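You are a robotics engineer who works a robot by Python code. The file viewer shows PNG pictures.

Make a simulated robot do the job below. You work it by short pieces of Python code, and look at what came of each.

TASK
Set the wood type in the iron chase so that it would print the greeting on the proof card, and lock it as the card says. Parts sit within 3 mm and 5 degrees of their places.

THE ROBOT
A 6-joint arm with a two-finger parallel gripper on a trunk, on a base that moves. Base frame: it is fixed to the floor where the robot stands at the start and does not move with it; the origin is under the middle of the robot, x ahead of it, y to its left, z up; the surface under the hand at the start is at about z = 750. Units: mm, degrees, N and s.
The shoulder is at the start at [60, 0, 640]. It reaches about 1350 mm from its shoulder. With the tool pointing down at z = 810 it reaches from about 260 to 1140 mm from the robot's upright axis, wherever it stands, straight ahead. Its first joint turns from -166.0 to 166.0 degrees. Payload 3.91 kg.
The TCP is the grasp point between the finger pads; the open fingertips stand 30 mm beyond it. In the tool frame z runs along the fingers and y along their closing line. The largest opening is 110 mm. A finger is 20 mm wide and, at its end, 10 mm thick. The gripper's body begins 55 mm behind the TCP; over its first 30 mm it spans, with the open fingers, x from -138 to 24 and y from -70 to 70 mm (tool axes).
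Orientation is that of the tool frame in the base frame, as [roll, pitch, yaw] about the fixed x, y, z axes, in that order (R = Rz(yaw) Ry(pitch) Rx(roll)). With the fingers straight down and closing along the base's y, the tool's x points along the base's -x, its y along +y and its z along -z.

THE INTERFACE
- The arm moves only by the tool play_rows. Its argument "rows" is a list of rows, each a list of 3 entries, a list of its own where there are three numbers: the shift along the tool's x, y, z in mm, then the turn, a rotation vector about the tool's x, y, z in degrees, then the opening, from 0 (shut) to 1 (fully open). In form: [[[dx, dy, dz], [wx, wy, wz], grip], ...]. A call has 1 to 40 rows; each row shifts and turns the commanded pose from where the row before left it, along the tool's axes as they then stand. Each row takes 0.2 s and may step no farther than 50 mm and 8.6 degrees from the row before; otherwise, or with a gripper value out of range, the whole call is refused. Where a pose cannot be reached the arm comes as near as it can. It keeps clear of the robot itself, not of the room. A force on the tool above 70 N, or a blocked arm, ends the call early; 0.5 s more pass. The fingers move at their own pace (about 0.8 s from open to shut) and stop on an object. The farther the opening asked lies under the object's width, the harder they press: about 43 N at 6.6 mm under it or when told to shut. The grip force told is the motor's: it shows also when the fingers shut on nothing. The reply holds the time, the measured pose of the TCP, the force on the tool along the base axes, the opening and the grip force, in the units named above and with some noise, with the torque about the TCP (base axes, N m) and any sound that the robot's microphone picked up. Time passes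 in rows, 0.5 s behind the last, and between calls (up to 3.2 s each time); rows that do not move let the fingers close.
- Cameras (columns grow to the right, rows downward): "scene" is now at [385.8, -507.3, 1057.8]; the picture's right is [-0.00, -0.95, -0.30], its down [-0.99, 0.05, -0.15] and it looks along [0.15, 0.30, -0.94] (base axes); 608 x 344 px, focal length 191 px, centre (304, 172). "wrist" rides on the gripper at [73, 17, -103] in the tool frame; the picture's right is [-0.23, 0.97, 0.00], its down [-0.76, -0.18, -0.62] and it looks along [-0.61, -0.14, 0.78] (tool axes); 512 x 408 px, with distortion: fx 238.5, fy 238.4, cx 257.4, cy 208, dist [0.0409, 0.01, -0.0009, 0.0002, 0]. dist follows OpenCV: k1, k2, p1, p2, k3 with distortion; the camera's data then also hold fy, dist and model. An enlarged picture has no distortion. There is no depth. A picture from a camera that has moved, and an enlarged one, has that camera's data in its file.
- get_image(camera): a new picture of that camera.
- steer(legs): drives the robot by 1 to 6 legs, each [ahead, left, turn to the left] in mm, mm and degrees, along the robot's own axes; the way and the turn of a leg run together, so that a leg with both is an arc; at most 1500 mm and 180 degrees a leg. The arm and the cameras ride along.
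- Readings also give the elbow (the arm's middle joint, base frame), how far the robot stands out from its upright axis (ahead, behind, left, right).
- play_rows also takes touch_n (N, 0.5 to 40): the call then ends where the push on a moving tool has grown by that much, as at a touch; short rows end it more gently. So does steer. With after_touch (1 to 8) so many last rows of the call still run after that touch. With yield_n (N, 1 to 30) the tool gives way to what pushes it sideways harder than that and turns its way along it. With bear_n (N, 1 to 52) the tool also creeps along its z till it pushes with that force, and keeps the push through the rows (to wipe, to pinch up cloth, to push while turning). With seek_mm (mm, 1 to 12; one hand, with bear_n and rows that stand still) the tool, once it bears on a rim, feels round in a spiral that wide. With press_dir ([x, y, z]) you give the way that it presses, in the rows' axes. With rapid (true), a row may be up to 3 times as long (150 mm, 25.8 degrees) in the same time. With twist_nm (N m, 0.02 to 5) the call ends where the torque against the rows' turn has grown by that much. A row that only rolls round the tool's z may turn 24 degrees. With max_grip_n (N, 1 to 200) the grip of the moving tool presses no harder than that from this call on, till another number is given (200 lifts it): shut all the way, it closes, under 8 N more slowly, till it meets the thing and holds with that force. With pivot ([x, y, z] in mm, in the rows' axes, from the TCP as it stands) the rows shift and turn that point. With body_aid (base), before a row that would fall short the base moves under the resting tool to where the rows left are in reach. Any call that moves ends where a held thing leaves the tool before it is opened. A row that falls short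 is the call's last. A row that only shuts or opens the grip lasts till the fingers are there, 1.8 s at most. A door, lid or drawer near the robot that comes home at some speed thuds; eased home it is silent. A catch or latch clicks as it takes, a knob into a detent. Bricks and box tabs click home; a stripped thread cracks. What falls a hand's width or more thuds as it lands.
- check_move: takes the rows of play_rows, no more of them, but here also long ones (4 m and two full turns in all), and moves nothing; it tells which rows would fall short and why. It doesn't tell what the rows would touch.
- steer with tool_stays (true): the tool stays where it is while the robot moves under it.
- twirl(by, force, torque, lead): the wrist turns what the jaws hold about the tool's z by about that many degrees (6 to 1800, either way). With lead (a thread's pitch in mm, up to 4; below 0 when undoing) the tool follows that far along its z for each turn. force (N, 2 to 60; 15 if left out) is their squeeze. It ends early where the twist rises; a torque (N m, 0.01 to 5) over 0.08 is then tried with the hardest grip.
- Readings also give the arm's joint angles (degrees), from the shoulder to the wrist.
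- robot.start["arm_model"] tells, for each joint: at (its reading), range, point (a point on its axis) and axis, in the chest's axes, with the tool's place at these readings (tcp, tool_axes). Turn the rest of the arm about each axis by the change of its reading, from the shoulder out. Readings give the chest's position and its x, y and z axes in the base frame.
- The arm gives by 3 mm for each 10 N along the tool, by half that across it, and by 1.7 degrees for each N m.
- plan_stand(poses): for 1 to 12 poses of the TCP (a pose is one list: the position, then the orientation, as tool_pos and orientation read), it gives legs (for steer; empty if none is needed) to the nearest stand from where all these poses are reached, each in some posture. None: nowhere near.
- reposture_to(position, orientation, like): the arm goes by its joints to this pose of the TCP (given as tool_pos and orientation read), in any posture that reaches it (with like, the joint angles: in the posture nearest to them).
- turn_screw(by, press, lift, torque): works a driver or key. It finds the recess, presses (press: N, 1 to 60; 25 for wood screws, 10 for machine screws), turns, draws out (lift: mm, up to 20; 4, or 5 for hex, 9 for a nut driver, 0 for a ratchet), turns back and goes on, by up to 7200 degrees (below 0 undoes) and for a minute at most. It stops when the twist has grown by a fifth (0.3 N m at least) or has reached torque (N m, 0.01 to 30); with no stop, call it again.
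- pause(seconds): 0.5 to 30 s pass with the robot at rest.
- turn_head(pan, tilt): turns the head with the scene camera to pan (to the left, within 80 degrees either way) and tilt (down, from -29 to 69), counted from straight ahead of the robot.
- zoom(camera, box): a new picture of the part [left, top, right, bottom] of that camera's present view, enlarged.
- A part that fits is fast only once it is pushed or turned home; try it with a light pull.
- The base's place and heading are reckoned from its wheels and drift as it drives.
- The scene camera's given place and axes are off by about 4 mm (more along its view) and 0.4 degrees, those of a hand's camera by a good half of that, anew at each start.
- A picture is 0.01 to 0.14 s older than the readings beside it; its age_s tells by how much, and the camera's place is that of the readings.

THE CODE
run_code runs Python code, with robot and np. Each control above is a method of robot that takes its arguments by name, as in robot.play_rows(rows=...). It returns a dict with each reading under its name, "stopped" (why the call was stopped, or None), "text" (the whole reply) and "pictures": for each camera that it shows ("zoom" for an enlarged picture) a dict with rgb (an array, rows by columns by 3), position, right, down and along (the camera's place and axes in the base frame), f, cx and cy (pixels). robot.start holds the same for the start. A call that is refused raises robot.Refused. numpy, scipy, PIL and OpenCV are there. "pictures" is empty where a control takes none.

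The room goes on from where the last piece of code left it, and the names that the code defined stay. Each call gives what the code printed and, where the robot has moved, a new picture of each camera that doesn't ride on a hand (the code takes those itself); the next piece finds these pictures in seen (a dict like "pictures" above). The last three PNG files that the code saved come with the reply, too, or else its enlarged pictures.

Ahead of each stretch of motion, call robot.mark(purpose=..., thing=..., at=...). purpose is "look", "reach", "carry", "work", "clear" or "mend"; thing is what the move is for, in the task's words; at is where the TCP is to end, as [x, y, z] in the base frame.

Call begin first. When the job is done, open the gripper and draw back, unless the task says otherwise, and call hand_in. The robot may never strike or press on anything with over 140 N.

Request:
begin()

```text
The code runs in /workdir/runs/start0.
clock: 0.0
tool_pos: [260.4, -533.2, 1009.9]
orientation: [-180.0, 0.0, 179.9]
ft_force: [0.3, -0.3, 0.3]
ft_torque: [-0.01, 0.0, -0.03]
grip_width: 110.0
gripper_force: 0.1
joint angles: [69.4, -2.7, 0.0, 99.3, 0.0, 83.3, -69.4]
elbow: [68.2, -17.9, 1236.3]
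robot x, y, heading: [-0.5, 0.5, 0.1]
stands out: [401.0, 305.0, 305.0, 603.0]
chest position: [61.0, -1.4, 638.7]
chest axes: [[1.0, 0.0, -0.0016], [0.0, 1.0, 0.0017], [0.0016, -0.0017, 1.0]]
head pan, tilt: [17.4, -9.0]
at 0 s; pictures: scene
```

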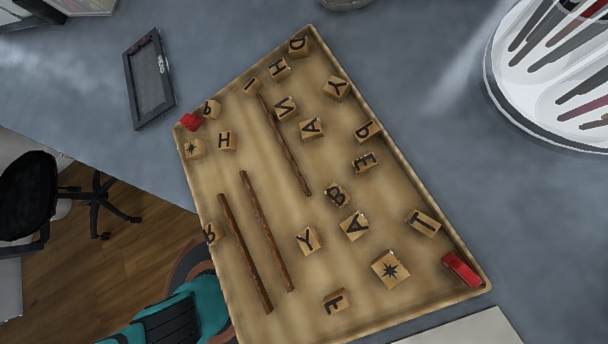

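```python
print(robot.start.keys())
for k,v in robot.start.items():
    if k not in('pictures',): print(k, v)
from PIL import Image
def save(p,name,scale=1):
    im=Image.fromarray(np.asarray(p['rgb']).astype(np.uint8))
    if scale!=1: im=im.resize((int(im.width*scale),int(im.height*scale)),Image.LANCZOS)
    im.save(name)
r=robot.get_image(camera='wrist'); w0=r['pictures']['wrist']; save(w0,'w0.png',2)
r=robot.get_image(camera='scene'); s0=r['pictures']['scene']; save(s0,'s0.png',2)
print({k:v for k,v in w0.items() if k!='rgb'})
print({k:v for k,v in s0.items() if k!='rgb'})
```

```text
dict_keys(['stopped', 'text', 'clock', 'tool_pos', 'orientation', 'ft_force', 'ft_torque', 'grip_width', 'gripper_force', 'joint angles', 'elbow', 'robot x, y, heading', 'stands out', 'chest position', 'chest axes', 'head pan, tilt', 'pictures', 'arm_model'])
stopped None
text clock: 0.0
tool_pos: [260.4, -533.2, 1009.9]
orientation: [-180.0, 0.0, 179.9]
ft_force: [0.3, -0.3, 0.3]
ft_torque: [-0.01, 0.0, -0.03]
grip_width: 110.0
gripper_force: 0.1
joint angles: [69.4, -2.7, 0.0, 99.3, 0.0, 83.3, -69.4]
elbow: [68.2, -17.9, 1236.3]
robot x, y, heading: [-0.5, 0.5, 0.1]
stands out: [401.0, 305.0, 305.0, 603.0]
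chest position: [61.0, -1.4, 638.7]
chest axes: [[1.0, 0.0, -0.0016], [0.0, 1.0, 0.0017], [0.0016, -0.0017, 1.0]]
head pan, tilt: [17.4, -9.0]
clock 0.0
tool_pos [260.4, -533.2, 1009.9]
orientation [-180.0, 0.0, 179.9]
ft_force [0.3, -0.3, 0.3]
ft_torque [-0.01, 0.0, -0.03]
grip_width 110.0
gripper_force 0.1
joint angles [69.4, -2.7, 0.0, 99.3, 0.0, 83.3, -69.4]
elbow [68.2, -17.9, 1236.3]
robot x, y, heading [-0.5, 0.5, 0.1]
stands out [401.0, 305.0, 305.0, 603.0]
chest position [61.0, -1.4, 638.7]
chest axes [[1.0, 0.0, -0.0016], [0.0, 1.0, 0.0017], [0.0016, -0.0017, 1.0]]
head pan, tilt [17.4, -9.0]
arm_model {'at': [69.37, -2.66, 0.0, 99.29, 0.02, 83.3, -69.36], 'range': [[-164.0, 164.0], [-84.0, 118.0], [0.0, 0.0], [2.0, 147.0], [-164.0, 164.0], [-115.0, 115.0], [-172.0, 172.0]], 'point': [[-0.8, 0.9, -149.4], [-1.0, 1.1, 0.6], [-4.2, 9.1, 178.3], [4.6, -15.4, 595.0], [67.7, -183.1, 621.0], [198.1, -529.1, 578.8], [198.2, -529.3, 508.8]], 'axis': [[0.0016, -0.0017, -1.0], [0.9358, 0.3524, 0.0009], [0.0, 0.0, 0.0], [0.9358, 0.3524, 0.0009], [0.3502, -0.9298, -0.1134], [0.9359, 0.3524, 0.0013], [0.0024, -0.0027, -1.0]], 'slides': [False, False, False, False, False, False, False], 'tcp': [198.6, -529.6, 373.8], 'tool_axes': [[-1.0, 0.0002, -0.0024], [0.0002, 1.0, -0.0027], [0.0024, -0.0027, -1.0]]}
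{'position': array([ 189. , -515.8, 1112.7]), 'right': array([2.279e-01, 9.737e-01, 8.000e-04]), 'down': array([ 0.7626, -0.179 ,  0.6216]), 'along': array([ 0.6054, -0.1411, -0.7834]), 'f': 238.5, 'cx': 257.4, 'cy': 208.0, 'fy': 238.4, 'dist': array([ 0.0409,  0.01  , -0.0009,  0.0002,  0.    ]), 'model': 'radial', 'age_s': 0.026}
{'position': array([ 385.8, -507.3, 1057.8]), 'right': array([-4.000e-04, -9.538e-01, -3.006e-01]), 'down': array([-0.9879,  0.0469, -0.1476]), 'along': array([ 0.1549,  0.2969, -0.9423]), 'f': 191.2, 'cx': 304.0, 'cy': 172.0, 'age_s': 0.045}
at 0 s; pictures: w0.png, s0.png
```

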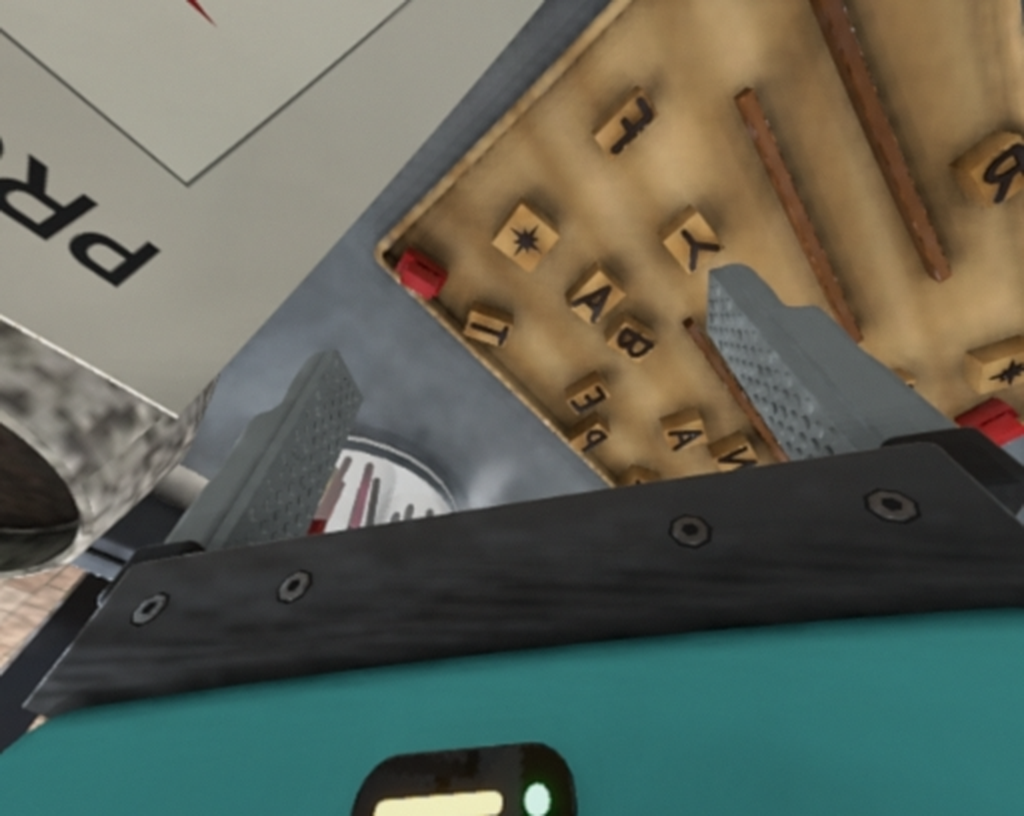

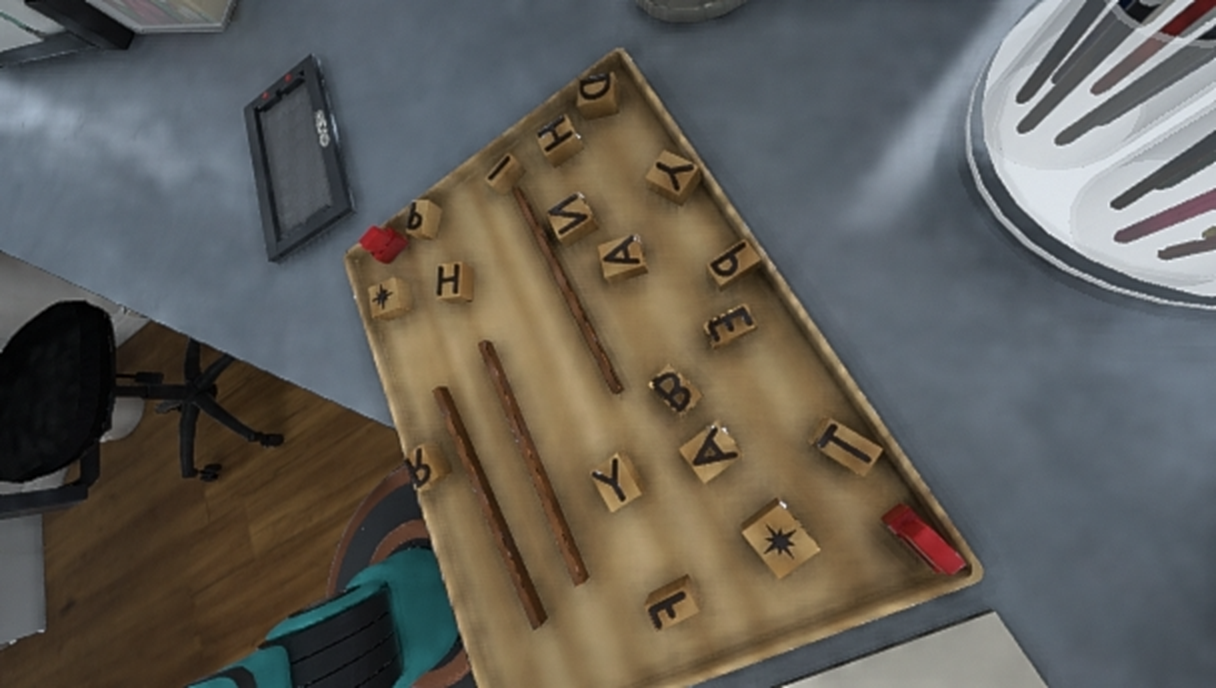

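```python
import cv2
def ray(p,u,v):
    f=p['f']; fy=p.get('fy',f)
    if p.get('dist') is not None and np.any(np.asarray(p['dist'])!=0):
        K=np.array([[f,0,p['cx']],[0,fy,p['cy']],[0,0,1]])
        x,y=cv2.undistortPoints(np.array([[[u,v]]],float),K,np.asarray(p['dist'],float))[0,0]
    else:
        x=(u-p['cx'])/f; y=(v-p['cy'])/fy
    d=np.asarray(p['along'])+x*np.asarray(p['right'])+y*np.asarray(p['down'])
    return d/np.linalg.norm(d)
def onz(p,u,v,z):
    d=ray(p,u,v); o=np.asarray(p['position'],float)
    return o+d*(z-o[2])/d[2]
def proj(p,P):
    P=np.atleast_2d(np.asarray(P,float))-np.asarray(p['position'])
    X=P@np.asarray(p['right']);Y=P@np.asarray(p['down']);Z=P@np.asarray(p['along'])
    x=X/Z;y=Y/Z
    if p.get('dist') is not None:
        k1,k2,p1,p2,k3=p['dist']; r2=x*x+y*y
        s=1+k1*r2+k2*r2*r2+k3*r2**3
        x,y=x*s+2*p1*x*y+p2*(r2+2*x*x), y*s+p1*(r2+2*y*y)+2*p2*x*y
    return np.stack([x*p['f']+p['cx'],y*p.get('fy',p['f'])+p['cy']],-1)
for n,(u,v) in dict(c1=(310,24),c2=(173,128),c3=(492,288),card=(497,306),tedge1=(0,125),tedge2=(195,213)).items():
    print(n,onz(s0,u,v,750).round())
for n,(u,v) in dict(c3=(189,125),cardc=(94,92),c=(0,158),cc=(88,208)).items():
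    print(n,onz(w0,u,v,750).round())
def ortho(p,z,x0,x1,y0,y1,s=1.0):
    # top-down: up=+x, left=+y
    xs=np.arange(x1,x0,-1/s); ys=np.arange(y1,y0,-1/s)
    X,Y=np.meshgrid(xs,ys,indexing='ij')
    P=np.stack([X.ravel(),Y.ravel(),np.full(X.size,z)],-1)
    uv=proj(p,P).reshape(*X.shape,2).astype(np.float32)
    Z=((P-p['position'])@p['along']).reshape(X.shape)
    uv[Z<10]=-1e4
    return cv2.remap(np.asarray(p['rgb']).astype(np.uint8),uv[...,0],uv[...,1],cv2.INTER_CUBIC)
Image.fromarray(ortho(s0,750,-100,900,-1000,0)).save('o1.png')
Image.fromarray(ortho(w0,750,-100,900,-1000,0)).save('o2.png')
```

```text
c1 [ 724. -423.  750.]
c2 [553. -96. 750.]
c3 [ 283. -649.  750.]
card [ 263. -652.  750.]
tedge1 [672. 788. 750.]
tedge2 [ 364. -181.  750.]
c3 [ 290. -645.  750.]
cardc [ 221. -753.  750.]
c [ 278. -956.  750.]
cc [ 396. -894.  750.]
at 0 s; pictures: o1.png, o2.png
```

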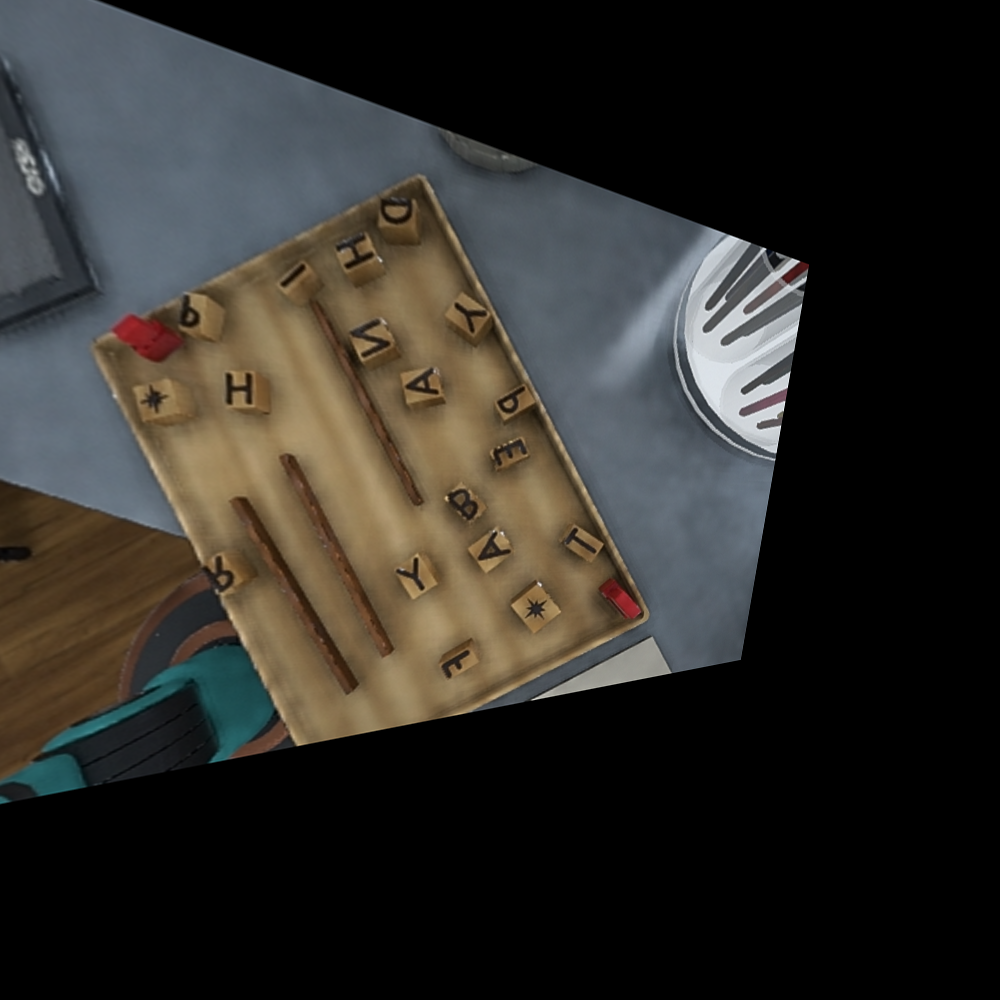

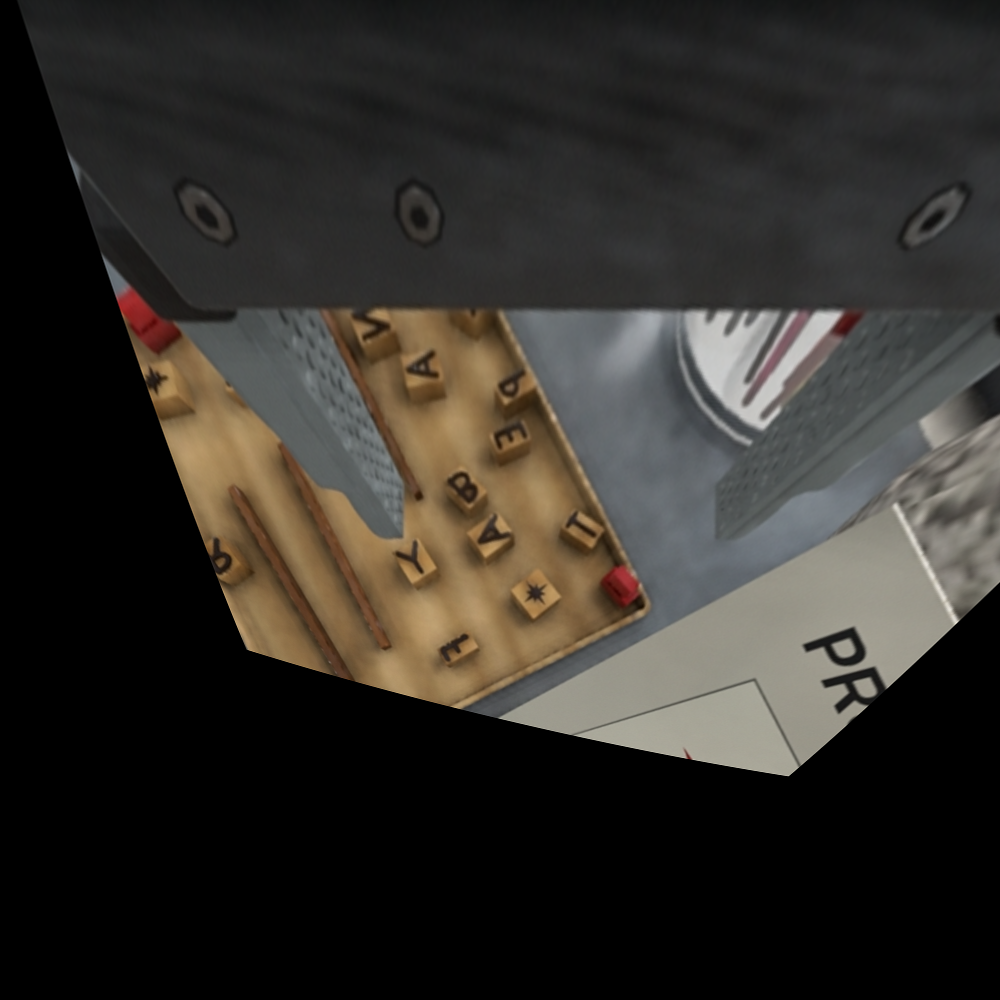

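```python
robot.mark(purpose='look',thing='proof card and chase',at=[260.4,-533.2,1009.9])
r=robot.turn_head(pan=-15,tilt=35)
print(r['text'])
s1=r['pictures'].get('scene') or robot.get_image(camera='scene')['pictures']['scene']
print({k:v for k,v in s1.items() if k!='rgb'})
save(s1,'s1.png',2)
```

```text
clock: 1.4
tool_pos: [260.4, -533.3, 1009.6]
orientation: [179.9, -0.1, 179.9]
ft_force: [0.7, 0.0, 0.1]
ft_torque: [0.05, 0.04, -0.03]
grip_width: 110.0
gripper_force: 0.1
joint angles: [69.4, -2.6, 0.0, 99.3, 0.0, 83.3, -69.3]
elbow: [68.2, -17.9, 1236.3]
robot x, y, heading: [-0.5, 0.5, 0.1]
stands out: [372.0, 305.0, 305.0, 603.0]
chest position: [61.0, -1.4, 638.7]
chest axes: [[1.0, 0.0, -0.0016], [0.0, 1.0, 0.0017], [0.0016, -0.0017, 1.0]]
head pan, tilt: [-11.3, 29.9]
cut short: leg 1
{'position': array([ 323.2, -551.2, 1049.9]), 'right': array([ 2.000e-04, -9.809e-01,  1.946e-01]), 'down': array([-0.8663,  0.097 ,  0.49  ]), 'along': array([-0.4995, -0.1687, -0.8497]), 'f': 191.2, 'cx': 304.0, 'cy': 172.0, 'age_s': 0.028}
at 1 s; pictures: scene, s1.png
```

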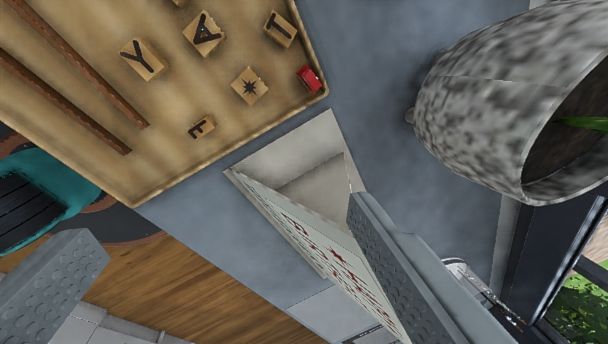

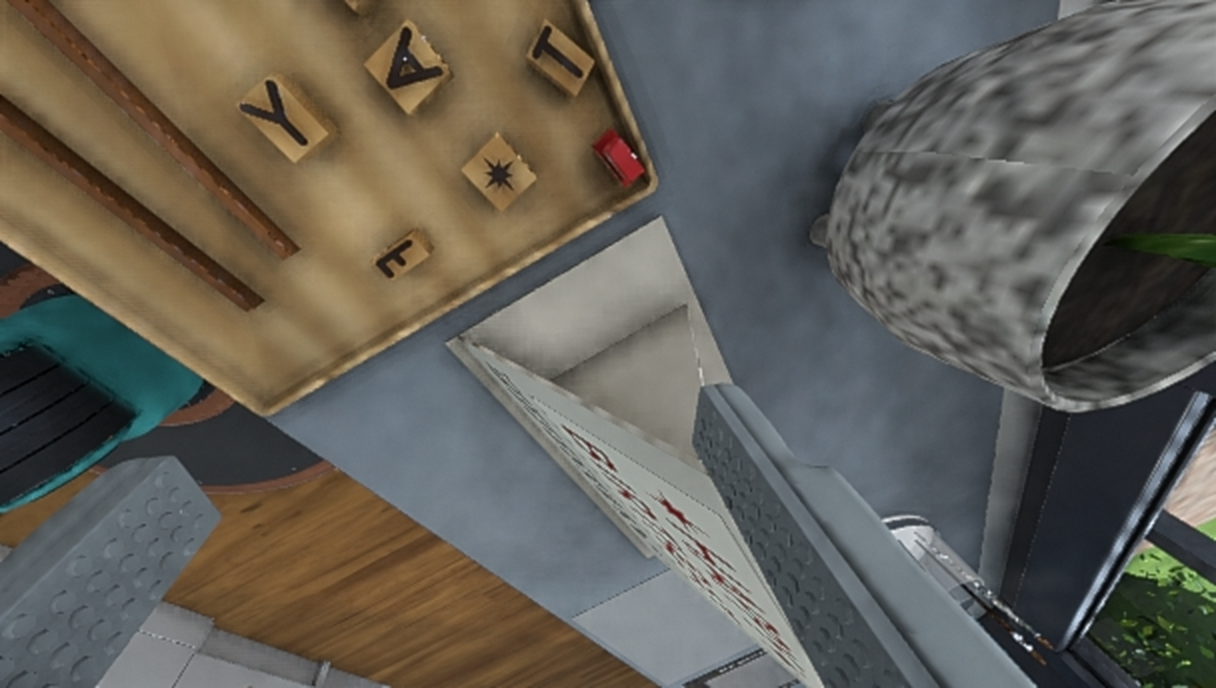

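```python
print(r['stopped'])
z=robot.zoom(camera='scene',box=[210,140,450,344])['pictures']['zoom']; save(z,'z1.png',1)
print(z['rgb'].shape,{k:v for k,v in z.items() if k!='rgb'})
w=robot.get_image(camera='wrist')['pictures']['wrist']; save(w,'w1.png',2)
Image.fromarray(ortho(s1,750,-400,600,-1100,-100)).save('o1.png')
```

```text
None
(344, 608, 3) {'position': array([ 323.2, -551.2, 1049.9]), 'right': array([ 2.000e-04, -9.809e-01,  1.946e-01]), 'down': array([-0.8663,  0.097 ,  0.49  ]), 'along': array([-0.4995, -0.1687, -0.8497]), 'f': 322.4, 'cx': 260.2, 'cy': 54.0, 'age_s': 0.028}
at 1 s; pictures: z1.png, w1.png, o1.png
```

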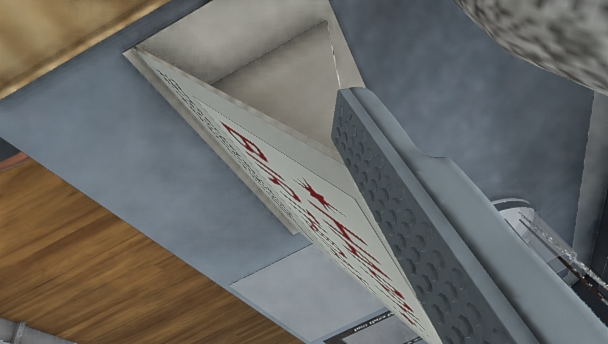

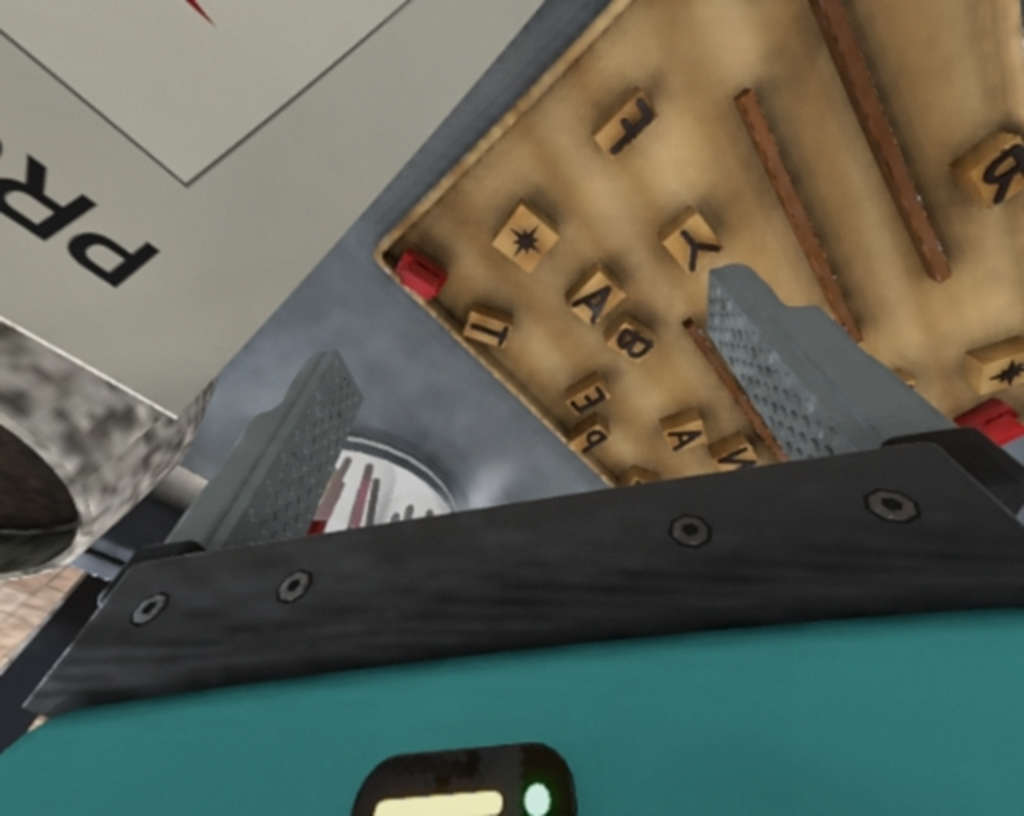

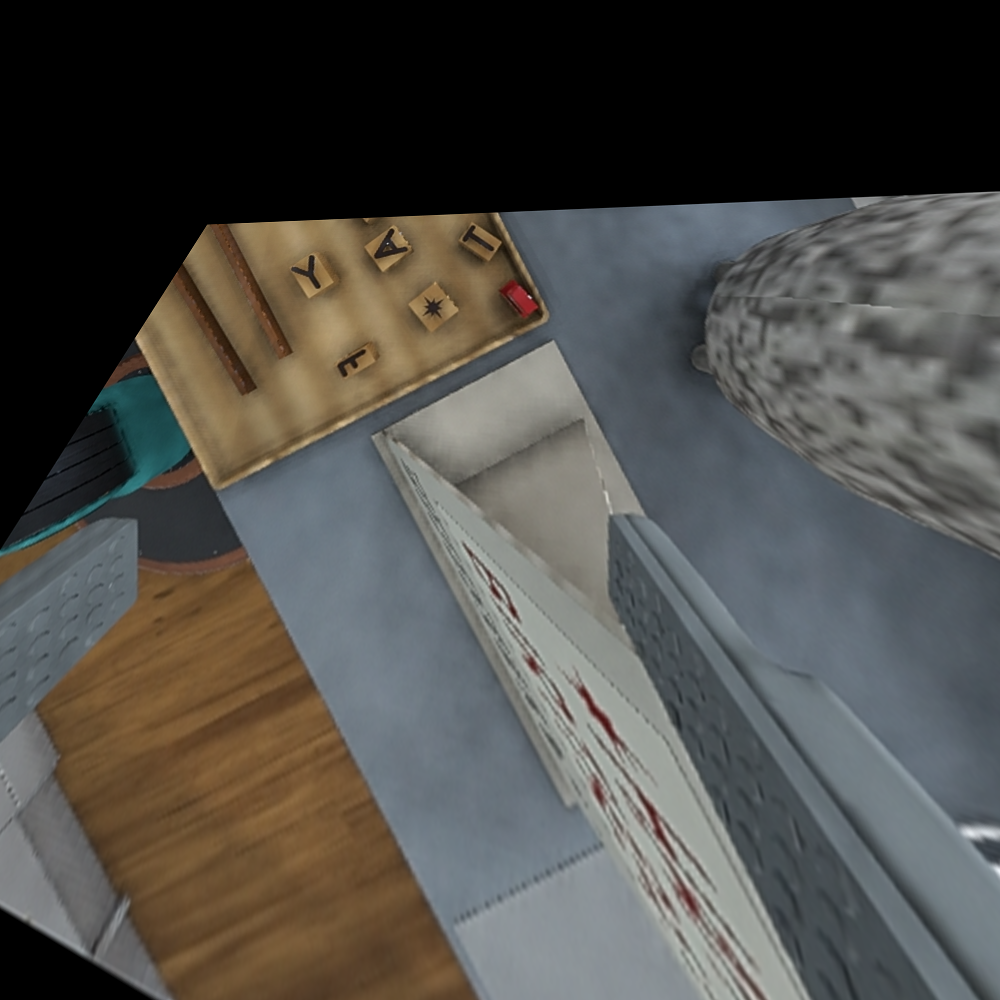

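```python
from scipy.spatial.transform import Rotation as Rot
from scipy.interpolate import CubicSpline, PchipInterpolator
np.set_printoptions(suppress=True,precision=2,linewidth=150)
def tri(obs):
    A=np.zeros((3,3));b=np.zeros(3)
    for p,u,v in obs:
        d=ray(p,u,v);M=np.eye(3)-np.outer(d,d);A+=M;b+=M@np.asarray(p['position'])
    X=np.linalg.solve(A,b)
    return X,[np.round(proj(p,X)[0]-[u,v],1) for p,u,v in obs]
a=onz(s1,223,171,755); b=onz(s1,325,279,755); print(a,b)
U=(b-a);U/=np.linalg.norm(U);N=np.array([-U[1],U[0],0]); print(U,N)
def un(P): P=np.asarray(P); return np.array([P@U,P@N,P[2]])
print(un(a),un(b),un([260,-533,1010]))
d=ray(w0,89,209);o=w0['position']
for t in range(150,400,30): print(un(o+d*t))
print(tri([(s0,492,289),(s1,329,94),(w0,188,125)]))
print(tri([(s0,390,270.5),(s1,249.5,87),(w0,262.5,119.5)]))
print(un(onz(s1,287,308,755)),un(onz(s1,340,342,760)))
```

```text
[ 167.01 -473.48  755.  ] [-200.64 -669.43  755.  ]
[-0.88 -0.47  0.  ] [ 0.47 -0.88  0.  ]
[ 75.32 496.39 755.  ] [491.92 496.39 755.  ] [  21.25  592.65 1010.  ]
[  73.98  659.01 1016.32]
[ 73.61 681.99 997.05]
[ 73.24 704.98 977.77]
[ 72.87 727.96 958.5 ]
[ 72.5  750.95 939.22]
[ 72.13 773.93 919.95]
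[ 71.76 796.92 900.67]
[ 71.4  819.91 881.4 ]
[ 71.03 842.89 862.12]
(array([ 284.82, -643.04,  764.43]), [array([0.8, 1.5]), array([-1.2, -1.7]), array([-1.2, -0.3])])
(array([ 297.58, -534.11,  775.63]), [array([0.4, 1.3]), array([-0.7, -2. ]), array([-0.3, -0.7])])
[537.41 346.22 755.  ] [931.29 360.78 760.  ]
at 1 s; pictures: none, as the robot has not moved
```

```python
def W(u,n,z): return u*U+n*N+np.array([0,0,z])
def Rdown(az):
    # fingers straight down, tool -x pointing to azimuth az (deg)
    return Rot.from_euler('xyz',[180,0,180+az],degrees=True)
AZN=np.degrees(np.arctan2(N[1],N[0])); print(AZN)
def Rof(r): return Rot.from_euler('xyz',r['orientation'],degrees=True)
class St: pass
S=St(); S.p=np.array(robot.start['tool_pos'],float); S.R=Rof(robot.start); S.g=1.0; S.last=robot.start
def rows_from(poses,p=None,R=None):
    p=S.p.copy() if p is None else p; R=S.R if R is None else R
    rows=[]
    for q,Q,g in poses:
        d=R.inv().apply(np.asarray(q)-p); w=(R.inv()*Q).as_rotvec(degrees=True)
        rows.append([[float(x) for x in d],[float(x) for x in w],float(np.clip(g,0,1))]); p=np.asarray(q,float);R=Q
    return rows
def path(way,R1=None,g1=None,vmax=42,wmax=7.5,rot_span=(0,1),g_span=(0,1),corner=40,nmin=2,acc=14,vend=None):
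    """way: list of points after the present one; rounded corners, eased speed"""
    P=[S.p.copy()]+[np.asarray(q,float) for q in way]
    pts=[P[0]]
    for i in range(1,len(P)-1):
        a,b,c=P[i-1],P[i],P[i+1]
        la=np.linalg.norm(a-b);lc=np.linalg.norm(c-b)
        if la<1e-6 or lc<1e-6: continue
        cr=corner[i-1] if hasattr(corner,'__len__') else corner
        ra=min(cr,la*(0.5 if i>1 else 0.8));rc=min(cr,lc*(0.5 if i<len(P)-2 else 0.8))
        A=b+(a-b)/la*ra;C=b+(c-b)/lc*rc
        for t in np.linspace(0,1,15): pts.append((1-t)**2*A+2*t*(1-t)*b+t*t*C)
    pts.append(P[-1]);pts=np.array(pts)
    s=np.r_[0,np.cumsum(np.linalg.norm(np.diff(pts,axis=0),axis=1))];L=s[-1]
    R1=S.R if R1 is None else R1; g1=S.g if g1 is None else g1
    if isinstance(R1,tuple): rv=np.asarray(R1[0],float)   # world rotation vector in degrees
    else: rv=(R1*S.R.inv()).as_rotvec(degrees=True)
    for n in range(nmin,200):
        k=np.arange(n)+0.5
        w=np.minimum(1,np.minimum(k,n-k)/3.0+0.05); f=np.cumsum(w)/w.sum()
        def ss(f,sp):
            t=np.clip((f-sp[0])/(sp[1]-sp[0]),0,1); return 0.5*t+0.5*(3*t*t-2*t**3) if sp!=(0,1) else t
        fr=ss(f,rot_span)
        if np.max(np.diff(np.r_[0,f]))*L<=vmax and np.max(np.diff(np.r_[0,fr]))*np.linalg.norm(rv)<=wmax: break
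    fg=ss(f,g_span)
    out=[]
    for i in range(n):
        q=np.array([np.interp(f[i]*L,s,pts[:,j]) for j in range(3)]) if L>0 else P[-1]
        out.append((q,Rot.from_rotvec(rv*fr[i],degrees=True)*S.R,S.g+(g1-S.g)*fg[i]))
    return out
def brief(r):
    print('t',r['clock'],'pos',np.array(r['tool_pos']),'un',un(r['tool_pos']),'ori',r['orientation'],'F',r['ft_force'],'w',r['grip_width'],'gf',r['gripper_force'],'stop',r['stopped'])
    known=('clock','tool_pos','orientation','ft_force','ft_torque','grip_width','gripper_force','joint angles','elbow','robot x','stands out','chest','head pan')
    for l in r['text'].split('\n'):
        if not l.startswith(known): print('   !',l)
def play(poses,quiet=False,**kw):
    r=None
    for i in range(0,len(poses),40):
        ch=poses[i:i+40]
        r=robot.play_rows(rows=rows_from(ch),**kw); S.last=r
        if r['stopped']:
            S.p=np.array(r['tool_pos'],float);S.R=Rof(r);S.g=ch[-1][2];brief(r);return r
        S.p=np.asarray(ch[-1][0],float).copy();S.R=ch[-1][1];S.g=ch[-1][2]
    if not quiet: brief(r)
    return r
ps=path([W(70,440,1075),W(480,290,1090)],Rdown(AZN),rot_span=(0.2,1),corner=100)
print(len(ps)); print(robot.check_move(rows=rows_from(ps))['text'])
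robot.mark(purpose='look',thing='proof card and iron chase',at=list(W(480,290,1090)))
r=play(ps); print(r['text'])
print(r['pictures'].keys())
s2=robot.get_image(camera='scene')['pictures']['scene']; print({k:v for k,v in s2.items() if k!='rgb'})
w2=robot.get_image(camera='wrist')['pictures']['wrist']; save(w2,'w2.png',2)
```

```text
-61.94301917407203
17
every row is in reach
t 6.0 pos [-286.8 -481.4 1090.1] un [ 479.52  289.93 1090.1 ] ori [-179.8, 0.1, 118.2] F [-1.7, -0.8, 0.0] w 110.0 gf 0.0 stop None
   ! joints allow a turn about the tool's z of: [230.0, -100.0]
clock: 6.0
tool_pos: [-286.8, -481.4, 1090.1]
orientation: [-179.8, 0.1, 118.2]
ft_force: [-1.7, -0.8, 0.0]
ft_torque: [-0.02, -0.01, 0.02]
grip_width: 110.0
gripper_force: 0.0
joint angles: [125.9, -0.1, 0.0, 88.4, 0.1, 91.5, -64.0]
elbow: [33.5, -36.0, 1229.8]
joints allow a turn about the tool's z of: [230.0, -100.0]
robot x, y, heading: [-0.5, 0.5, 0.1]
stands out: [305.0, 353.0, 305.0, 597.0]
chest position: [59.7, -0.3, 639.1]
chest axes: [[1.0, 0.0, 0.0002], [0.0, 1.0, 0.0016], [-0.0002, -0.0016, 1.0]]
head pan, tilt: [-11.3, 29.9]
dict_keys([])
{'position': array([-273.5, -543.4, 1129.9]), 'right': array([-0.86, -0.46,  0.2 ]), 'down': array([-0.32,  0.81,  0.49]), 'along': array([-0.39,  0.36, -0.85]), 'f': 191.2, 'cx': 304.0, 'cy': 172.0, 'age_s': 0.054}
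at 6 s; pictures: scene, w2.png
```

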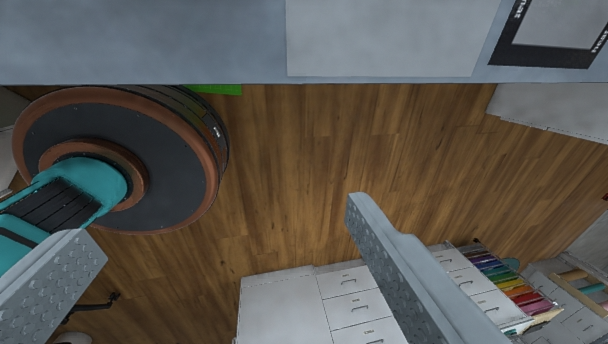

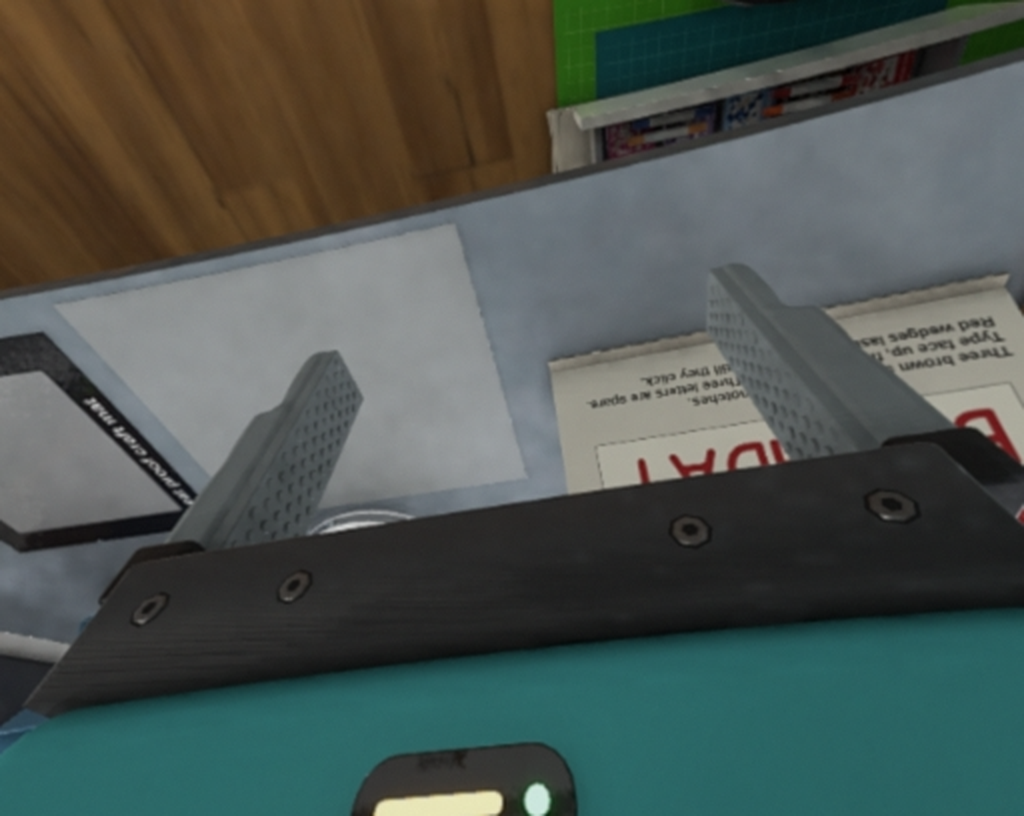

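```python
robot.mark(purpose='look',thing='proof card',at=list(S.p))
r=robot.turn_head(pan=25,tilt=-25); brief(r); print(r['head pan, tilt'])
s3=robot.get_image(camera='scene')['pictures']['scene']; print({k:v for k,v in s3.items() if k!='rgb'})
save(s3,'s3.png',2)
```

```text
t 7.7 pos [-286.9 -481.5 1089.9] un [ 479.66  289.97 1089.9 ] ori [-179.8, 0.1, 118.2] F [0.5, 0.1, -1.0] w 110.0 gf 0.0 stop None
[24.9, -25.0]
{'position': array([-190.8, -595.7, 1154.1]), 'right': array([-0.8 , -0.43, -0.42]), 'down': array([-0.27,  0.88, -0.39]), 'along': array([ 0.53, -0.2 , -0.82]), 'f': 191.2, 'cx': 304.0, 'cy': 172.0, 'age_s': 0.027}
at 8 s; pictures: scene, s3.png
```

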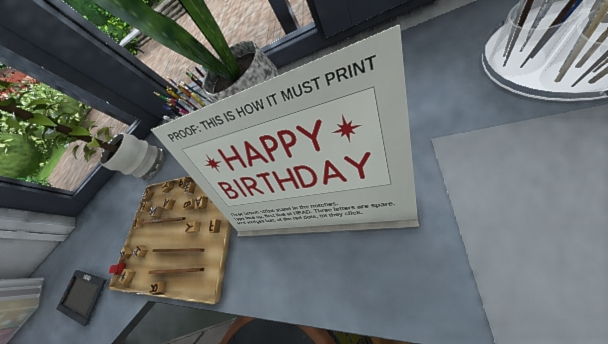

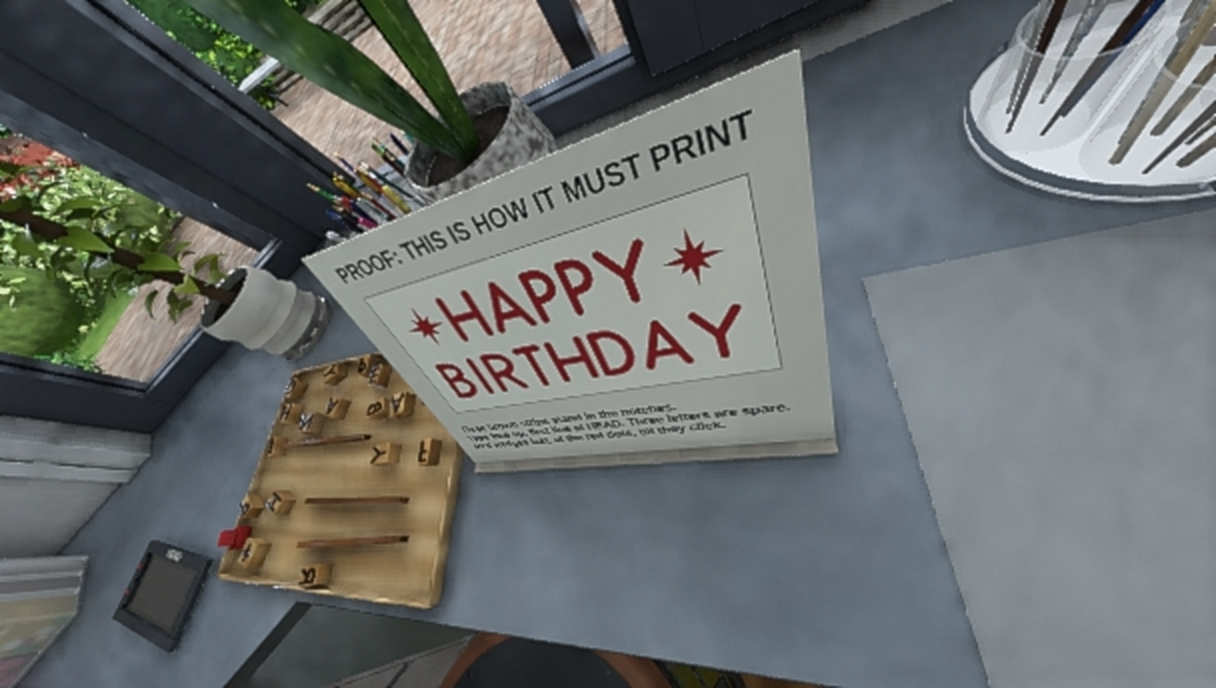

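```python
def zoom(cam,box,name=None,scale=2):
    z=robot.zoom(camera=cam,box=[float(b) for b in box])['pictures']['zoom']
    if name: save(z,name,scale)
    return z
z1=zoom('scene',[222,180,322,237],'z1.png'); z2=zoom('scene',[305,178,405,235],'z2.png'); z3=zoom('scene',[25,262,145,330],'z3.png')
```

```text
at 8 s; pictures: z1.png, z2.png, z3.png
```

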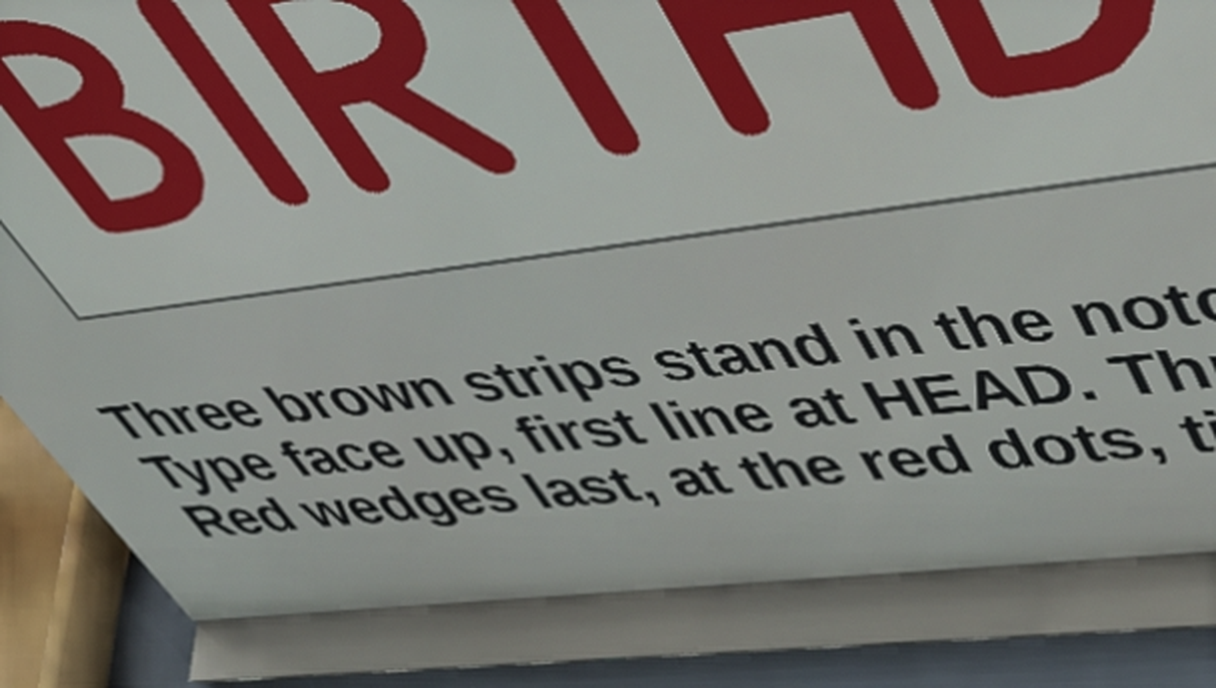

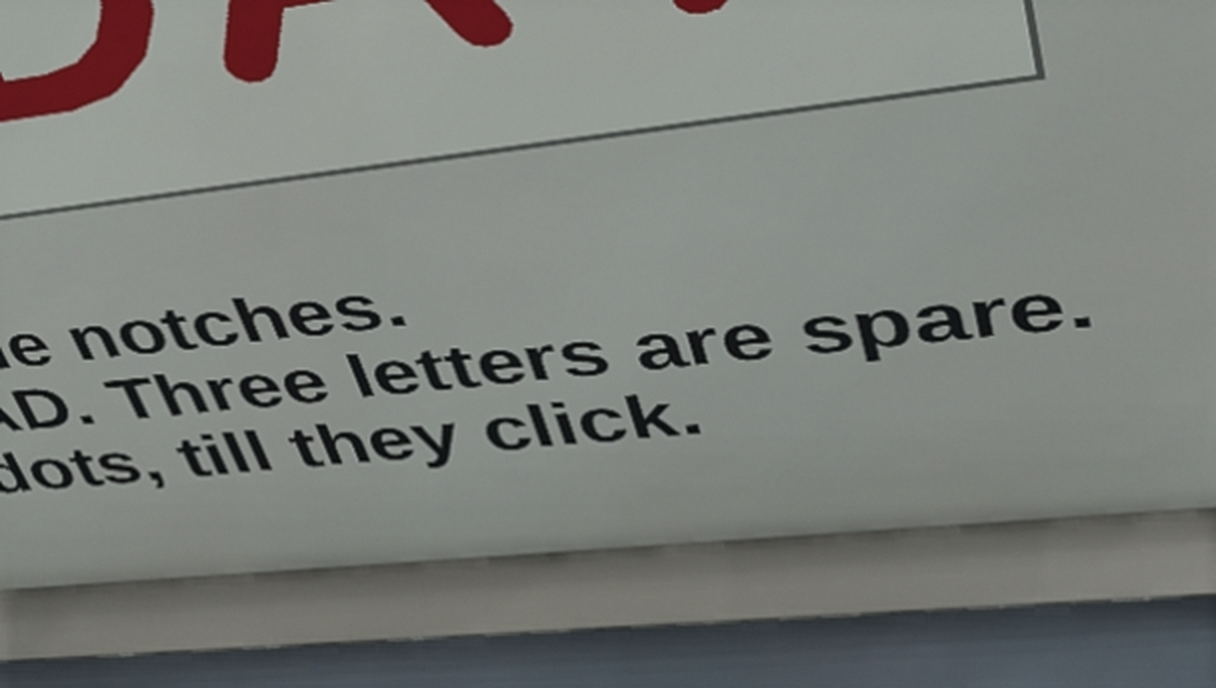

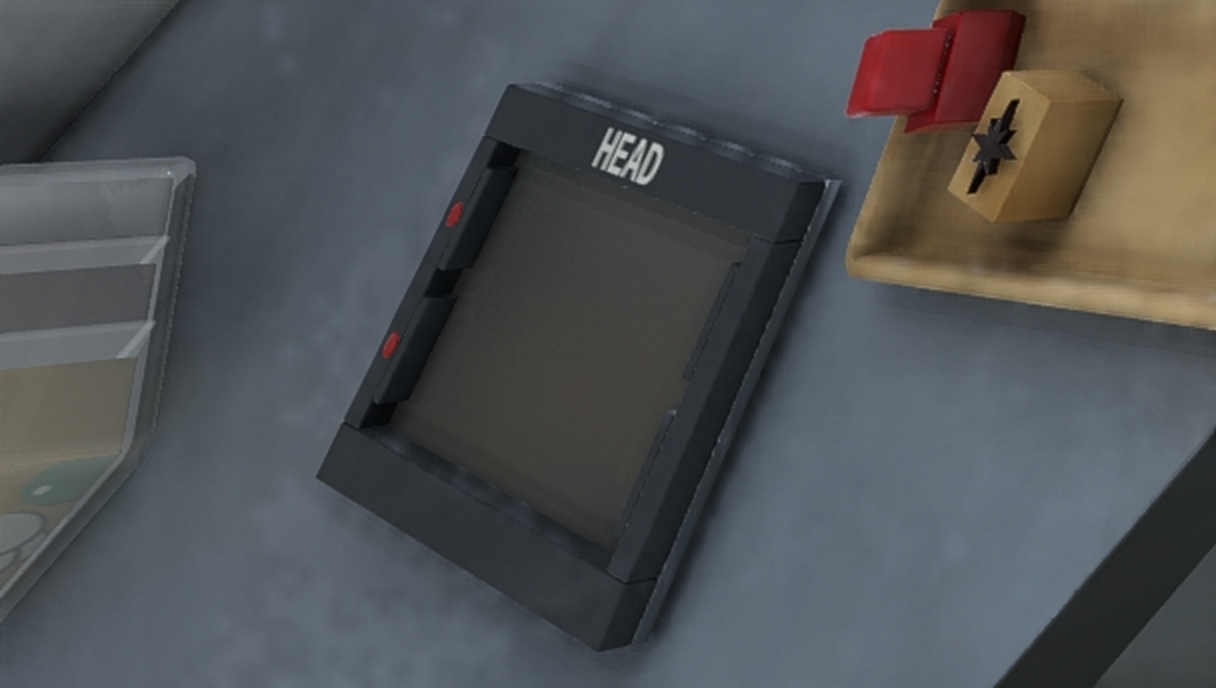

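```python
z4=zoom('scene',[170,70,410,206])
c=np.array([[365,297],[748,173],[782,368],[455,412]])/2.0
def s2z(z,p,uv):
    uv=np.asarray(uv,float); return np.stack([(uv[:,0]-p['cx'])/p['f']*z['f']+z['cx'],(uv[:,1]-p['cy'])/p['f']*z['f']+z['cy']],-1)
H=cv2.getPerspectiveTransform(s2z(z4,s3,c).astype(np.float32),np.array([[20,20],[1120,20],[1120,560],[20,560]],np.float32))
Image.fromarray(cv2.warpPerspective(z4['rgb'].astype(np.uint8),H,(1140,580),flags=cv2.INTER_CUBIC)).save('card.png')
z5=zoom('scene',[100,170,240,249],'z5.png'); z6=zoom('scene',[100,230,240,309],'z6.png')
print(tri([(s0,131,131),(s3,170/2,650/2)]))
for uv in [(123,56),(156,28),(176,105),(136,130)]: print(un(onz(s0,*uv,770)))
for uv in [(318,476),(510,85),(826,182),(598,650)]: print(un(onz(z3,uv[0]/2,uv[1]/2,770)))
```

```text
(array([549.94,   6.09, 767.82]), [array([2.4, 0.6]), array([-2. ,  0.8])])
[-718.24  285.33  770.  ]
[-709.64  408.21  770.  ]
[-467.03  389.    770.  ]
[-484.02  264.84  770.  ]
[-713.92  279.21  770.  ]
[-702.25  403.66  770.  ]
[-447.76  379.75  770.  ]
[-475.65  254.22  770.  ]
at 8 s; pictures: card.png, z5.png, z6.png
```

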